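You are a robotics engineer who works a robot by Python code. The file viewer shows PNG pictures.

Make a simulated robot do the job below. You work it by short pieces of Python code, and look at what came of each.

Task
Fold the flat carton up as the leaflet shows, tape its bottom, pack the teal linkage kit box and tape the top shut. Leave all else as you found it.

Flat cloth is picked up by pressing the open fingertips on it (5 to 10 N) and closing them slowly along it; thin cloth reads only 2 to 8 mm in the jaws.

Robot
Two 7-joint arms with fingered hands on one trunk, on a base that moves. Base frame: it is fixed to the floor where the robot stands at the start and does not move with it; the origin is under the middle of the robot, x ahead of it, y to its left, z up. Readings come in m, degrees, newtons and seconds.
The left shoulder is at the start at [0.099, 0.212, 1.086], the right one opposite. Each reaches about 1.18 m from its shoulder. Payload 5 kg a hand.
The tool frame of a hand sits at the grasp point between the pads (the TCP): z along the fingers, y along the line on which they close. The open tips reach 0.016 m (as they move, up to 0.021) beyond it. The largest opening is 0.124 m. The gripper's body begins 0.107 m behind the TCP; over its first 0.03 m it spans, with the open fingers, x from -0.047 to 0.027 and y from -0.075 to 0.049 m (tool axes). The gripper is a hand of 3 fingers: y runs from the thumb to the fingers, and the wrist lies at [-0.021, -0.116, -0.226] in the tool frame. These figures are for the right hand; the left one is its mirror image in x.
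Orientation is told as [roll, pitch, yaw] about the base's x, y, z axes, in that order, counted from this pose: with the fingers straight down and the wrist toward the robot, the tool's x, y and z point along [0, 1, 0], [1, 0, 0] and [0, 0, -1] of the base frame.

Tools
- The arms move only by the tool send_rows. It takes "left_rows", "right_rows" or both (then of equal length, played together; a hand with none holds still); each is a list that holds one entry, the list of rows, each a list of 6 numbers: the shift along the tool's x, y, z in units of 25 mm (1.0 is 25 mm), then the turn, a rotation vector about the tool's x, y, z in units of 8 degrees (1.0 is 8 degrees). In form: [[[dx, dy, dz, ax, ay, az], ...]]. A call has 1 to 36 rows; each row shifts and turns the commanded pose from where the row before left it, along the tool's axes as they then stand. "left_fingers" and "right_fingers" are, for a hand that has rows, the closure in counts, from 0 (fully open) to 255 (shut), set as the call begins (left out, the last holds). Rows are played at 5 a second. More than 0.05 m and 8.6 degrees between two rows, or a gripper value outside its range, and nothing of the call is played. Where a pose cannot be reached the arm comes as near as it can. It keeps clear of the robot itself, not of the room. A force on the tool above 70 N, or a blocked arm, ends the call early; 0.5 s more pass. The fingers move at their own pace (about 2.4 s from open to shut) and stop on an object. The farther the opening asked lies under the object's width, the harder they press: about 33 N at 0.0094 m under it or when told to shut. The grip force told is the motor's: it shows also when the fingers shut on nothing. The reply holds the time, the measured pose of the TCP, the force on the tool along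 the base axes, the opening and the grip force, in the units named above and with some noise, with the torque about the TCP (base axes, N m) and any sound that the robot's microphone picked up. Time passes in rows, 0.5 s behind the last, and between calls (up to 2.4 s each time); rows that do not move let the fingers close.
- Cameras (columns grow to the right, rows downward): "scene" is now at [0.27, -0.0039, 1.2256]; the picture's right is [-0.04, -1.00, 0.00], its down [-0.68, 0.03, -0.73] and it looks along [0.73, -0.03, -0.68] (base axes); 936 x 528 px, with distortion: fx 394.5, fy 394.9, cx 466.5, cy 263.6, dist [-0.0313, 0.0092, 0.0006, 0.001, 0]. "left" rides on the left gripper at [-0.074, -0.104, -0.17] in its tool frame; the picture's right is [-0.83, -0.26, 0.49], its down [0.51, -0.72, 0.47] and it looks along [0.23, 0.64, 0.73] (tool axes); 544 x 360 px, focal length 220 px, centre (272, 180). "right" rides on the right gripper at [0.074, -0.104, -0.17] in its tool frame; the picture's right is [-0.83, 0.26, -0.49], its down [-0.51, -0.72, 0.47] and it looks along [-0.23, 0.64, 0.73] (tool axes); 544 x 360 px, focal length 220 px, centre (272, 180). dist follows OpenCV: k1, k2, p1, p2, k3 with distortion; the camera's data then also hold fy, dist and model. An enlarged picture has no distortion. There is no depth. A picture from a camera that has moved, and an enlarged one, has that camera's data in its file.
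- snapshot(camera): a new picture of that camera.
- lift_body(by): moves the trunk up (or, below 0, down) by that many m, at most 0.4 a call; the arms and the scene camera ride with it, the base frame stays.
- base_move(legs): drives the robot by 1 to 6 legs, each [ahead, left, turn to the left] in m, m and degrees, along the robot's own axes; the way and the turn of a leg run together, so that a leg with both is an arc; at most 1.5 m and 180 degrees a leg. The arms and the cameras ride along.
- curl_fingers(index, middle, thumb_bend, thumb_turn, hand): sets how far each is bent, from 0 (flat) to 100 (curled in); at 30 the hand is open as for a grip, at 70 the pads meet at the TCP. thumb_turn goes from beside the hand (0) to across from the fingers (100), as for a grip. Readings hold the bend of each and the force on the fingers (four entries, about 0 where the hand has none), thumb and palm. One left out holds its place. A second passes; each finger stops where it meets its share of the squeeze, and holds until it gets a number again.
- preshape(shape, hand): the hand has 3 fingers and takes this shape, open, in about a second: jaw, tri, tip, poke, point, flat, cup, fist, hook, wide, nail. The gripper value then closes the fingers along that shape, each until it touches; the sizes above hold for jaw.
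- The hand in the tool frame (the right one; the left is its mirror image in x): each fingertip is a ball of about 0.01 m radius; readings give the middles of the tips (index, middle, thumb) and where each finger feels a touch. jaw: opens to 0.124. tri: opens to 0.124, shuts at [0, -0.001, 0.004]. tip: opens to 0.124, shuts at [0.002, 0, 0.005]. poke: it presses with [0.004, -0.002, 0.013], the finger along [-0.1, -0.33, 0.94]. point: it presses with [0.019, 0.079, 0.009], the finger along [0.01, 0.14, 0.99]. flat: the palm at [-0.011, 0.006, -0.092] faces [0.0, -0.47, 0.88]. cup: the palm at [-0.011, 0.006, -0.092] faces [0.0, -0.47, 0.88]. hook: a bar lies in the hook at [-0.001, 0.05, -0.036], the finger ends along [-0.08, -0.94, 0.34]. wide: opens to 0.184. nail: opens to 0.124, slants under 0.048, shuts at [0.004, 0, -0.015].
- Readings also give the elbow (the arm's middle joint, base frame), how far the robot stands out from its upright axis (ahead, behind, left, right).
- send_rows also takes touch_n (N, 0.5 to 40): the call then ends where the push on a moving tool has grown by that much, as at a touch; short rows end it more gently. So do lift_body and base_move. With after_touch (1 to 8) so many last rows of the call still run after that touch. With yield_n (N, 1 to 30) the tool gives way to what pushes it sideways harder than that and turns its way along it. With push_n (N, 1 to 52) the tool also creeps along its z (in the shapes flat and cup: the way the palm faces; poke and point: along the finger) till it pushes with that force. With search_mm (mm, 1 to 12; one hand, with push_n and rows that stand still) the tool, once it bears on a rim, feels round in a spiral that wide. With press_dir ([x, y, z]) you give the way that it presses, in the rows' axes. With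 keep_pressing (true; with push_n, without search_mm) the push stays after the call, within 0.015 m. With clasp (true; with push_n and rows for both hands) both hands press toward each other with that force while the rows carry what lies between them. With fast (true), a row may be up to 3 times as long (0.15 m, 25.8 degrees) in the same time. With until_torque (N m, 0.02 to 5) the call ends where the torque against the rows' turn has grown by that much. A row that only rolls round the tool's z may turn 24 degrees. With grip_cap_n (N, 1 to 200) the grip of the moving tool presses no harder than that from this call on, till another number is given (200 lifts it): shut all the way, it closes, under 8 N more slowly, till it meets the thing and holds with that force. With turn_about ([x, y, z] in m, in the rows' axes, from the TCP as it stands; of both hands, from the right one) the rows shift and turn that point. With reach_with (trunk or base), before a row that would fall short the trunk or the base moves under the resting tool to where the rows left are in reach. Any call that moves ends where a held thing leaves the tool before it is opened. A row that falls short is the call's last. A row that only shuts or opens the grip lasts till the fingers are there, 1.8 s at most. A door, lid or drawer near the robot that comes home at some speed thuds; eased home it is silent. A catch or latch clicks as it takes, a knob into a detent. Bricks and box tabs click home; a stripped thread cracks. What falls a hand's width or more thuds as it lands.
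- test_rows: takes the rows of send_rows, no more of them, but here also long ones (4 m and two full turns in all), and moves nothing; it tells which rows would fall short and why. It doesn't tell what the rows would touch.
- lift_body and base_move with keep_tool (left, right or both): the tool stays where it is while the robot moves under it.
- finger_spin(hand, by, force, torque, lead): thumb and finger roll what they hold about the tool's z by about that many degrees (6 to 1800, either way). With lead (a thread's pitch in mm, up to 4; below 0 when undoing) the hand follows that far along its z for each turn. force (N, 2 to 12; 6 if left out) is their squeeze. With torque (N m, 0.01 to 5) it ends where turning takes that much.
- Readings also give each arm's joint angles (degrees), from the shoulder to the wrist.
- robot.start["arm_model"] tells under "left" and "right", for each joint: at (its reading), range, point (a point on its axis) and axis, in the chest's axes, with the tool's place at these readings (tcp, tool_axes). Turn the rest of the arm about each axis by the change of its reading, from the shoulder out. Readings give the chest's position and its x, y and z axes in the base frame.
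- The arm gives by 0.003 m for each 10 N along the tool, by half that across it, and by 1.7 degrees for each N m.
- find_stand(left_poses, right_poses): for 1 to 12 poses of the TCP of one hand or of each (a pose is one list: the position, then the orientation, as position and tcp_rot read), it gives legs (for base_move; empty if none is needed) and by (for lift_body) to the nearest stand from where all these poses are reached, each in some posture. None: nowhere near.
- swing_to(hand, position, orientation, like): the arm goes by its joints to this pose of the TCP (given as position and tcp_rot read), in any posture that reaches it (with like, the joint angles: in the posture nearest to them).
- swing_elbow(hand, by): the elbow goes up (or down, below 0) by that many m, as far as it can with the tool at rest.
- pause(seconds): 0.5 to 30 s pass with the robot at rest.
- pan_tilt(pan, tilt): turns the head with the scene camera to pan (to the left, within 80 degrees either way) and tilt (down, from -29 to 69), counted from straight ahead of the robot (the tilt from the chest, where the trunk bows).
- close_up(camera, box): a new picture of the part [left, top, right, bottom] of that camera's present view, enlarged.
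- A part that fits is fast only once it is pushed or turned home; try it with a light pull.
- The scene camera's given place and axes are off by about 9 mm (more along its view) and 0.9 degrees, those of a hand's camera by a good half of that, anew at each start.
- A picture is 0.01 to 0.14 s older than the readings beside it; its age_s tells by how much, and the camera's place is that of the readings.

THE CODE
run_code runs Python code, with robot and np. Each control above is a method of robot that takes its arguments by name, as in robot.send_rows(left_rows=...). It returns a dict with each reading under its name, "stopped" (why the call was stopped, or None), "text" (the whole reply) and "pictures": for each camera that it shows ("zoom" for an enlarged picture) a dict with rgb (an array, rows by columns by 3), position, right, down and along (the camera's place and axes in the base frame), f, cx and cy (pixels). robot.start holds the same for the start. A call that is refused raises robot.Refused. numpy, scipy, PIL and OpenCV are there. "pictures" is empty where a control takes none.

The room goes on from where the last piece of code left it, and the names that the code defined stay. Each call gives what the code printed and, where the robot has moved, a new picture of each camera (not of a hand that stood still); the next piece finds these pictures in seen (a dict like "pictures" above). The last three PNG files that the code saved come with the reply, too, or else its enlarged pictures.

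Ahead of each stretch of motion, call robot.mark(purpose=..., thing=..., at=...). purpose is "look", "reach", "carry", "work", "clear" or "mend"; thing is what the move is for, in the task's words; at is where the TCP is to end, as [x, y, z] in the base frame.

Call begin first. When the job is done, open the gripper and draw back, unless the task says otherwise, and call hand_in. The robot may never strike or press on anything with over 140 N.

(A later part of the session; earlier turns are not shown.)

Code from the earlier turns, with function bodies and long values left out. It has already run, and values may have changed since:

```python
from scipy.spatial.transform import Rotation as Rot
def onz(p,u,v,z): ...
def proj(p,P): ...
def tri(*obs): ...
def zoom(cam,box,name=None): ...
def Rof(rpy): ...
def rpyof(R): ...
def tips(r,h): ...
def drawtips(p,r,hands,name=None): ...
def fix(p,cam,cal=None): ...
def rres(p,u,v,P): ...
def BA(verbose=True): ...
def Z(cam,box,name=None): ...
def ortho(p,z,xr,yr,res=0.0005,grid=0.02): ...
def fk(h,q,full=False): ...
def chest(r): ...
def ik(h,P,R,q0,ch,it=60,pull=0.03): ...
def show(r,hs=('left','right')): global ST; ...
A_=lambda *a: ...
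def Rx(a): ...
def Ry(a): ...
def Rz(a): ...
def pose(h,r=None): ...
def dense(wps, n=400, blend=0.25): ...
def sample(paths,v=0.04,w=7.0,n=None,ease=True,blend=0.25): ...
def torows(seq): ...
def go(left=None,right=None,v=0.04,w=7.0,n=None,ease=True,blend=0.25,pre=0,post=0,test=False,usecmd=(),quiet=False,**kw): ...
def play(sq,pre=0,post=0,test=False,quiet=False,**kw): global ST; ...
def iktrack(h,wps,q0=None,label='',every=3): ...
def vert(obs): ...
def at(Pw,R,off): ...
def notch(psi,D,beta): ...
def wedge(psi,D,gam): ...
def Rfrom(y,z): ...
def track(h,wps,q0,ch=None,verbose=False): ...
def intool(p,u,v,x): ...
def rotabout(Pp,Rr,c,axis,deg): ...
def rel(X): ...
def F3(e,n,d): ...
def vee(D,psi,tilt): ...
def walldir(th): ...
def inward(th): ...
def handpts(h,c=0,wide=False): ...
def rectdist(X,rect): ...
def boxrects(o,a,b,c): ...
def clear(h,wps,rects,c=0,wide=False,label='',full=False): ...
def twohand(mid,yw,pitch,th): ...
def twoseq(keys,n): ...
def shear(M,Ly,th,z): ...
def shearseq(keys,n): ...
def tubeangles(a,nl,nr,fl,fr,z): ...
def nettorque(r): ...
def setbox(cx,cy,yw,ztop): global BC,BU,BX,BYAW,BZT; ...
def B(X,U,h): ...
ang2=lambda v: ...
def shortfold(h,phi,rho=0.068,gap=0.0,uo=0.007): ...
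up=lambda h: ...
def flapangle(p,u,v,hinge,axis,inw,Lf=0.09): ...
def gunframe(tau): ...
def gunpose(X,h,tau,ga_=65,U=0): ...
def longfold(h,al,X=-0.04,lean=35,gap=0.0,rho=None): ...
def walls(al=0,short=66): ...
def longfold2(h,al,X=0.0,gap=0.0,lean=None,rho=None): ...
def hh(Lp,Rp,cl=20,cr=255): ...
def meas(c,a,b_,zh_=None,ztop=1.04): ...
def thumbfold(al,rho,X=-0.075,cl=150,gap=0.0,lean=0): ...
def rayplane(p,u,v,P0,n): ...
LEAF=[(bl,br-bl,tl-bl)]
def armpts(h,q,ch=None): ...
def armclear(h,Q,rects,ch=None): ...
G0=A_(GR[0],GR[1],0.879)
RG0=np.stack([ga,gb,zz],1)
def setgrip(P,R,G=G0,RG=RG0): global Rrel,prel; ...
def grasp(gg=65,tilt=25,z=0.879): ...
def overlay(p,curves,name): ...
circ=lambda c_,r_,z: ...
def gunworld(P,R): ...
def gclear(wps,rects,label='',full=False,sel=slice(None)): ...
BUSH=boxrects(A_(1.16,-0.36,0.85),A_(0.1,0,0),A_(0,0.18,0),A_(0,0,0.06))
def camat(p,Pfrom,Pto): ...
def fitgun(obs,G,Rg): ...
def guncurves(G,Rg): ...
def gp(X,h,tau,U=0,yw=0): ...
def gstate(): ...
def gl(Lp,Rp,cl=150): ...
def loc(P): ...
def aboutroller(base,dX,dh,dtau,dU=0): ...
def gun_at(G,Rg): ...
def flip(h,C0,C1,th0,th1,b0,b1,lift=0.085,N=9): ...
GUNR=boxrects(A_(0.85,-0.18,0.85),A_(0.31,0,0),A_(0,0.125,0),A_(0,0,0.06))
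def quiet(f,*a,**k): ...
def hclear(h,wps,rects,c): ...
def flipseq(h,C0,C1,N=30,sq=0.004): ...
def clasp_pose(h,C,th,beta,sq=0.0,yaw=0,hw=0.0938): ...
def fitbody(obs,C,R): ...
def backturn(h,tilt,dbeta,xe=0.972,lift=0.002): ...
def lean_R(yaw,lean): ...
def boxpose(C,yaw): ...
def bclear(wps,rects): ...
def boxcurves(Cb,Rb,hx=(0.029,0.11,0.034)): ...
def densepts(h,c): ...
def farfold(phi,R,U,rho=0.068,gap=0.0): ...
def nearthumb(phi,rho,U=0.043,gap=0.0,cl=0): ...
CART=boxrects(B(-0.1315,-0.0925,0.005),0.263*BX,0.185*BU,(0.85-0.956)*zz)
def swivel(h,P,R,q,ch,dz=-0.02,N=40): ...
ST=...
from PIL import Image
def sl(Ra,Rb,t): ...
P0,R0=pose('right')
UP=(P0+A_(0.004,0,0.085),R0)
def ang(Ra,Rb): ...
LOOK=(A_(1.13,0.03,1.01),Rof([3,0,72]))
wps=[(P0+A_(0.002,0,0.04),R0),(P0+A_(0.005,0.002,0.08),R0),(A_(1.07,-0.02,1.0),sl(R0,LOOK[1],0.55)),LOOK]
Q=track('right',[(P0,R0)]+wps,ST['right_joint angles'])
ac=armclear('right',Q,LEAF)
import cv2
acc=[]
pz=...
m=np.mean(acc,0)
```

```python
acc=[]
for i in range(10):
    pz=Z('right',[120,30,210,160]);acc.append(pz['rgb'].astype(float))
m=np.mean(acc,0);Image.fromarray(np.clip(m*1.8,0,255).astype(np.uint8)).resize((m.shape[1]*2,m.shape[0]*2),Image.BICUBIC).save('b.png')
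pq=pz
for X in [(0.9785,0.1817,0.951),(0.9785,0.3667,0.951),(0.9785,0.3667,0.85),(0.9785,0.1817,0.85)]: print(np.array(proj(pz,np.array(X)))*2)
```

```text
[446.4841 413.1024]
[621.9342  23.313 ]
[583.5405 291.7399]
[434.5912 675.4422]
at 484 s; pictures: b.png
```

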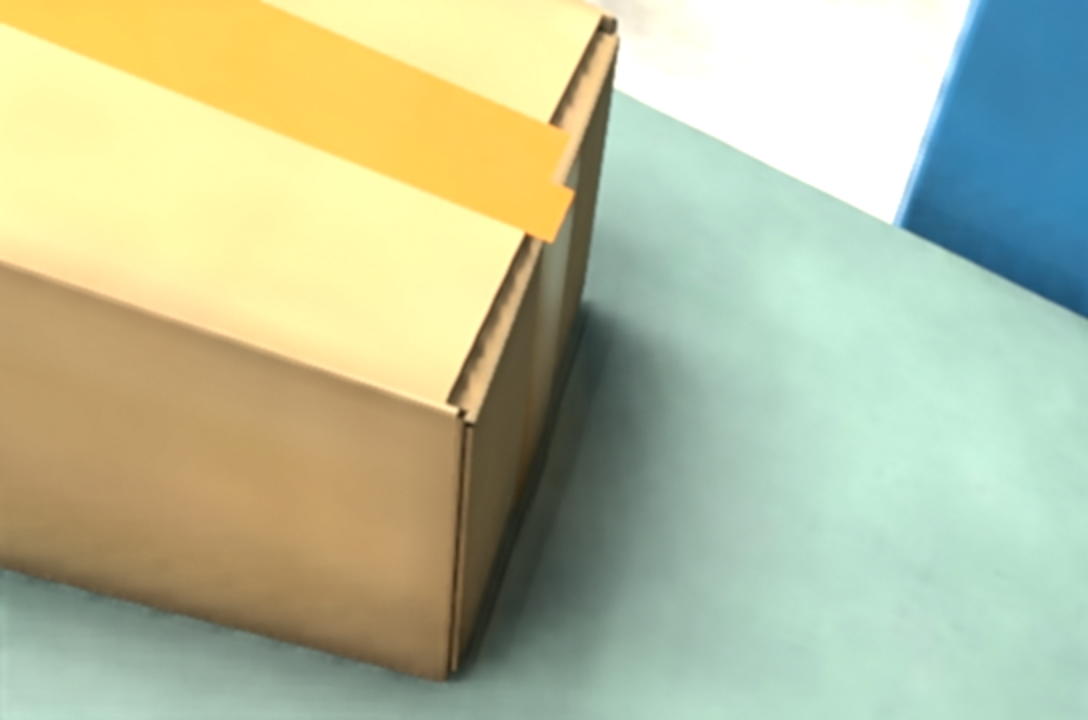

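```python
src=np.float32([[474,424],[619,40],[581,300],[457,671]])/2;dst=np.float32([[40,40],[780,40],[780,440],[40,440]])
Hh=cv2.getPerspectiveTransform(src,dst);wv=cv2.warpPerspective(m.astype(np.float32),Hh,(820,480),flags=cv2.INTER_CUBIC)
Image.fromarray(np.clip(wv*2.6,0,255).astype(np.uint8)).save('a.png')
for y in range(50,440,25): print(y,wv[y,350:470].mean(0).round(0),wv[y,150:260].mean(0).round(0),wv[y,560:670].mean(0).round(0))
```

```text
50 [157. 108.  48.] [48. 41. 26.] [50. 44. 29.]
75 [128.  98.  57.] [48. 43. 30.] [49. 46. 32.]
100 [77. 73. 56.] [50. 45. 31.] [50. 47. 33.]
125 [71. 70. 56.] [51. 45. 31.] [50. 46. 32.]
150 [68. 67. 53.] [51. 45. 30.] [50. 46. 32.]
175 [66. 63. 49.] [51. 45. 30.] [50. 47. 33.]
200 [63. 59. 44.] [51. 44. 30.] [50. 47. 33.]
225 [61. 56. 41.] [50. 44. 29.] [49. 46. 32.]
250 [59. 53. 38.] [50. 44. 29.] [48. 45. 31.]
275 [57. 50. 35.] [50. 44. 29.] [48. 45. 31.]
300 [55. 47. 32.] [49. 43. 28.] [47. 44. 30.]
325 [52. 44. 29.] [47. 41. 27.] [46. 43. 30.]
350 [49. 41. 27.] [45. 39. 26.] [45. 41. 29.]
375 [46. 38. 24.] [43. 38. 25.] [42. 38. 27.]
400 [42. 35. 22.] [40. 35. 24.] [37. 35. 25.]
425 [37. 30. 18.] [32. 29. 20.] [31. 30. 22.]
at 484 s; pictures: a.png
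```

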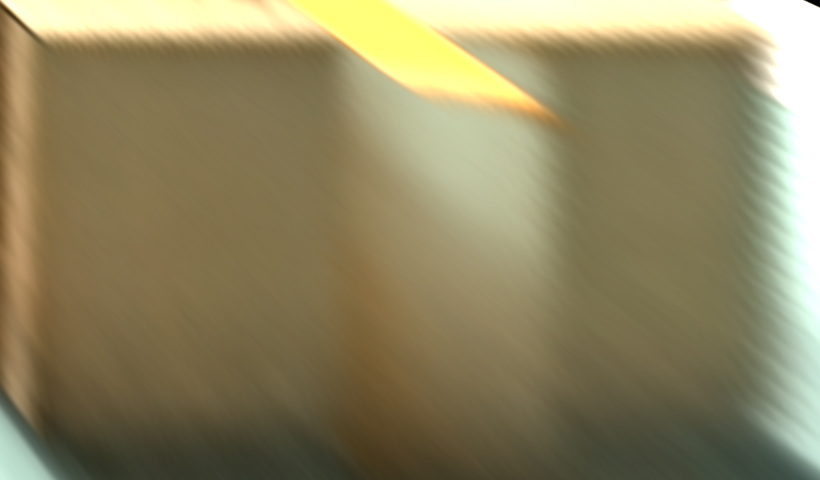

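```python
P0,R0=pose('right')
END=(A_(0.70,-0.13,1.09),Rof([0,0,50]))
wps=[(A_(0.92,0.0,1.06),sl(R0,END[1],0.4)),END]
Q=track('right',[(P0,R0)]+wps,ST['right_joint angles']);ac=armclear('right',Q,LEAF);print(ac)
clear('right',[(P0,R0)]+wps,CART,label='cart');clear('right',[(P0,R0)]+wps,LEAF,label='leaf');clear('right',[(P0,R0)]+wps,GUNR,label='gun')
t=go(right=wps,v=0.04,w=6,test=True)
if min(ac)[0]>=60 and 'every row is in reach' in t['text']:
    robot.mark(purpose='clear',thing='carton',at=[float(x) for x in END[0]])
    sq=sample({'right':[(P0,R0)]+wps},v=0.04,w=6);rr_=torows(sq['right'])
    r=robot.send_rows(right_rows=[rr_],left_rows=[[[0.0]*6]*len(rr_)],left_fingers=0);show(r)
    p=Z('scene',[280,200,480,410],'a.png')
    p2=Z('scene',[520,110,880,340]);overlay(p2,guncurves(G0,RG0),'b.png')
```

```text
right err 0.000 margin [ 68.  41.  85.  15.  67.  37. 111.] q0 [102.  18. -62.  33.  97. -78. -61.] qN [ 84.  85. -55. 129.  96. -59.  -7.] elb [ 0.69 -0.15  1.22] [ 0.3  -0.51  1.27]
[(93, 2), (82, 2), (87, 2), (102, 2), (125, 2), (151, 3), (180, 3), (211, 3), (243, 5), (266, 5), (291, 5), (318, 5), (345, 5)]
cart min mm 124 at pt 0 step 8/33
leaf min mm 166 at pt 21 step 7/33
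gun min mm 89 at pt 10 step 0/33
14 rows: every row is in reach
right fingertips at the last pose, as now bent (base frame): [[0.739, -0.071, 1.084], [0.758, -0.085, 1.083], [0.654, -0.185, 1.086]]
t 489.1 stopped: None
left [0.6788, 0.4692, 1.0797] [-0.1, 0.3, -50.2] F [-0.3, 0.8, -0.3] M [0.01, -0.01, -0.04] w 0.1239 g 0.1 ff [0.0, 0.0, 0.0, 0.1, 0.0, 0.0] q [92.0, 86.4, -65.3, 132.7, 94.6, -57.0, -4.9] elb [0.2901, 0.865, 1.2749]
right [0.6998, -0.1294, 1.0878] [-0.5, -0.3, 50.2] F [-0.4, 0.4, -0.2] M [-0.04, 0.02, 0.03] w 0.1162 g 0.0 ff [0.0, 0.0, 0.1, 0.0, 0.0, 0.0] q [111.5, 85.9, -84.4, 129.2, 97.2, -56.3, -8.3] elb [0.2943, -0.5101, 1.2862]
left joints allow a turn about the tool's z of : [190.0, -40.0]
right joints allow a turn about the tool's z of : [150.0, -180.0]
at 490 s; pictures: scene, right, left, a.png, b.png
```

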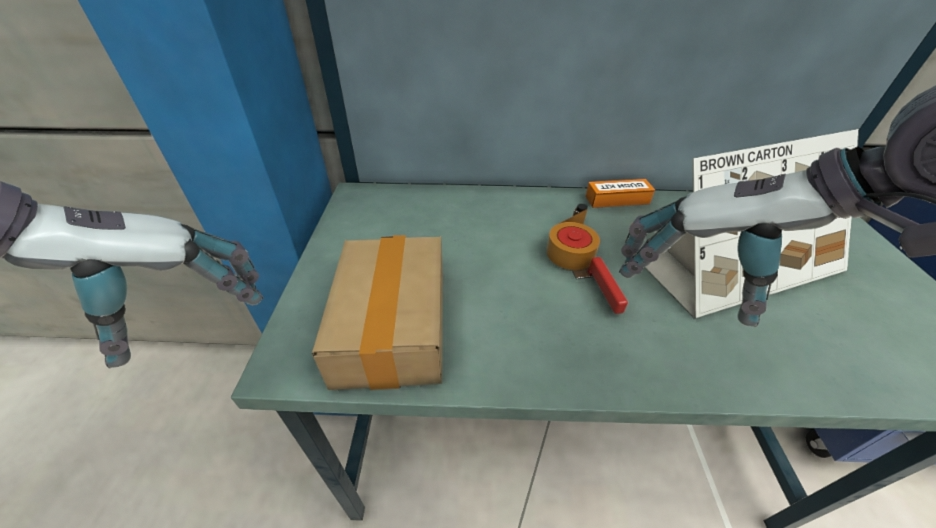

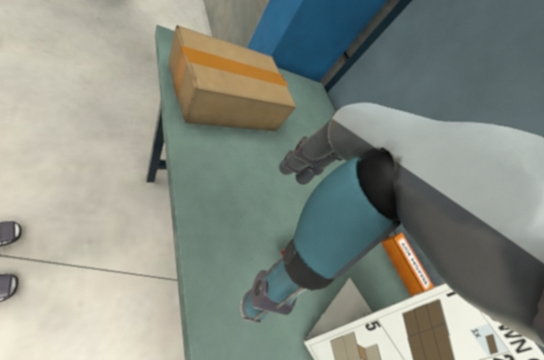

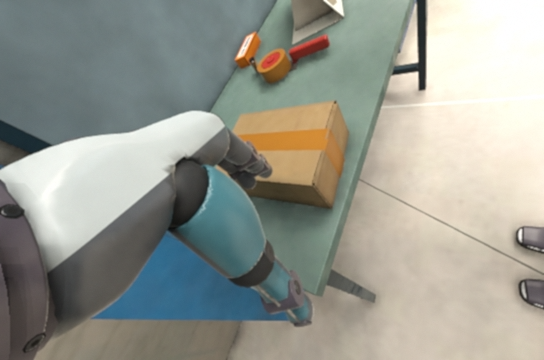

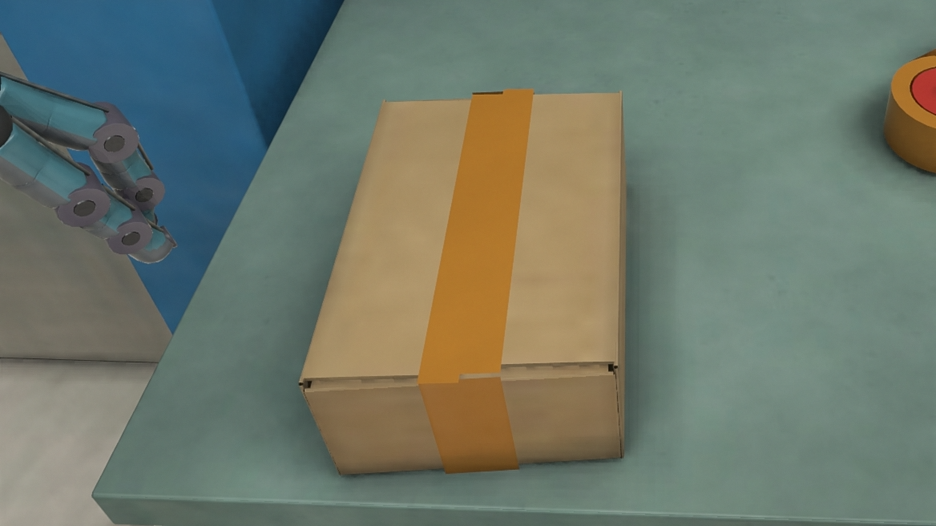

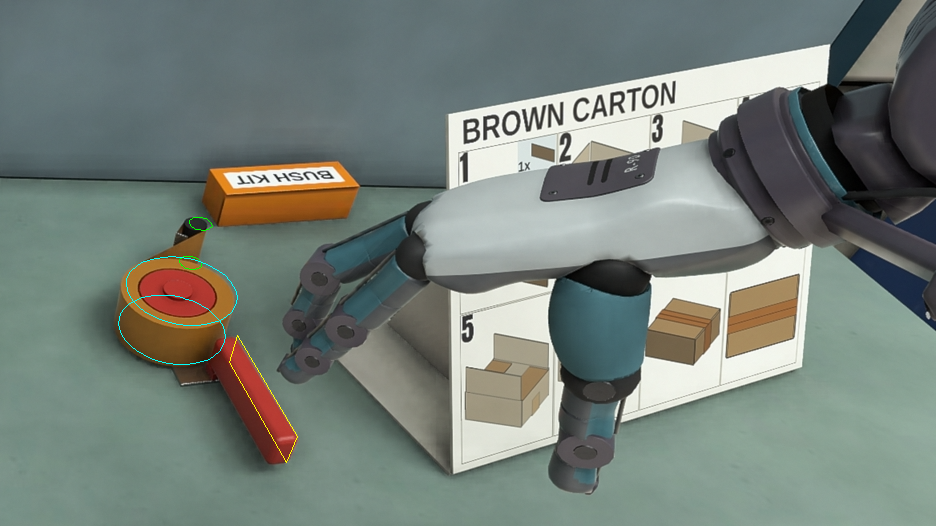

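Request:
hand_in()

```text
Handed in.
```

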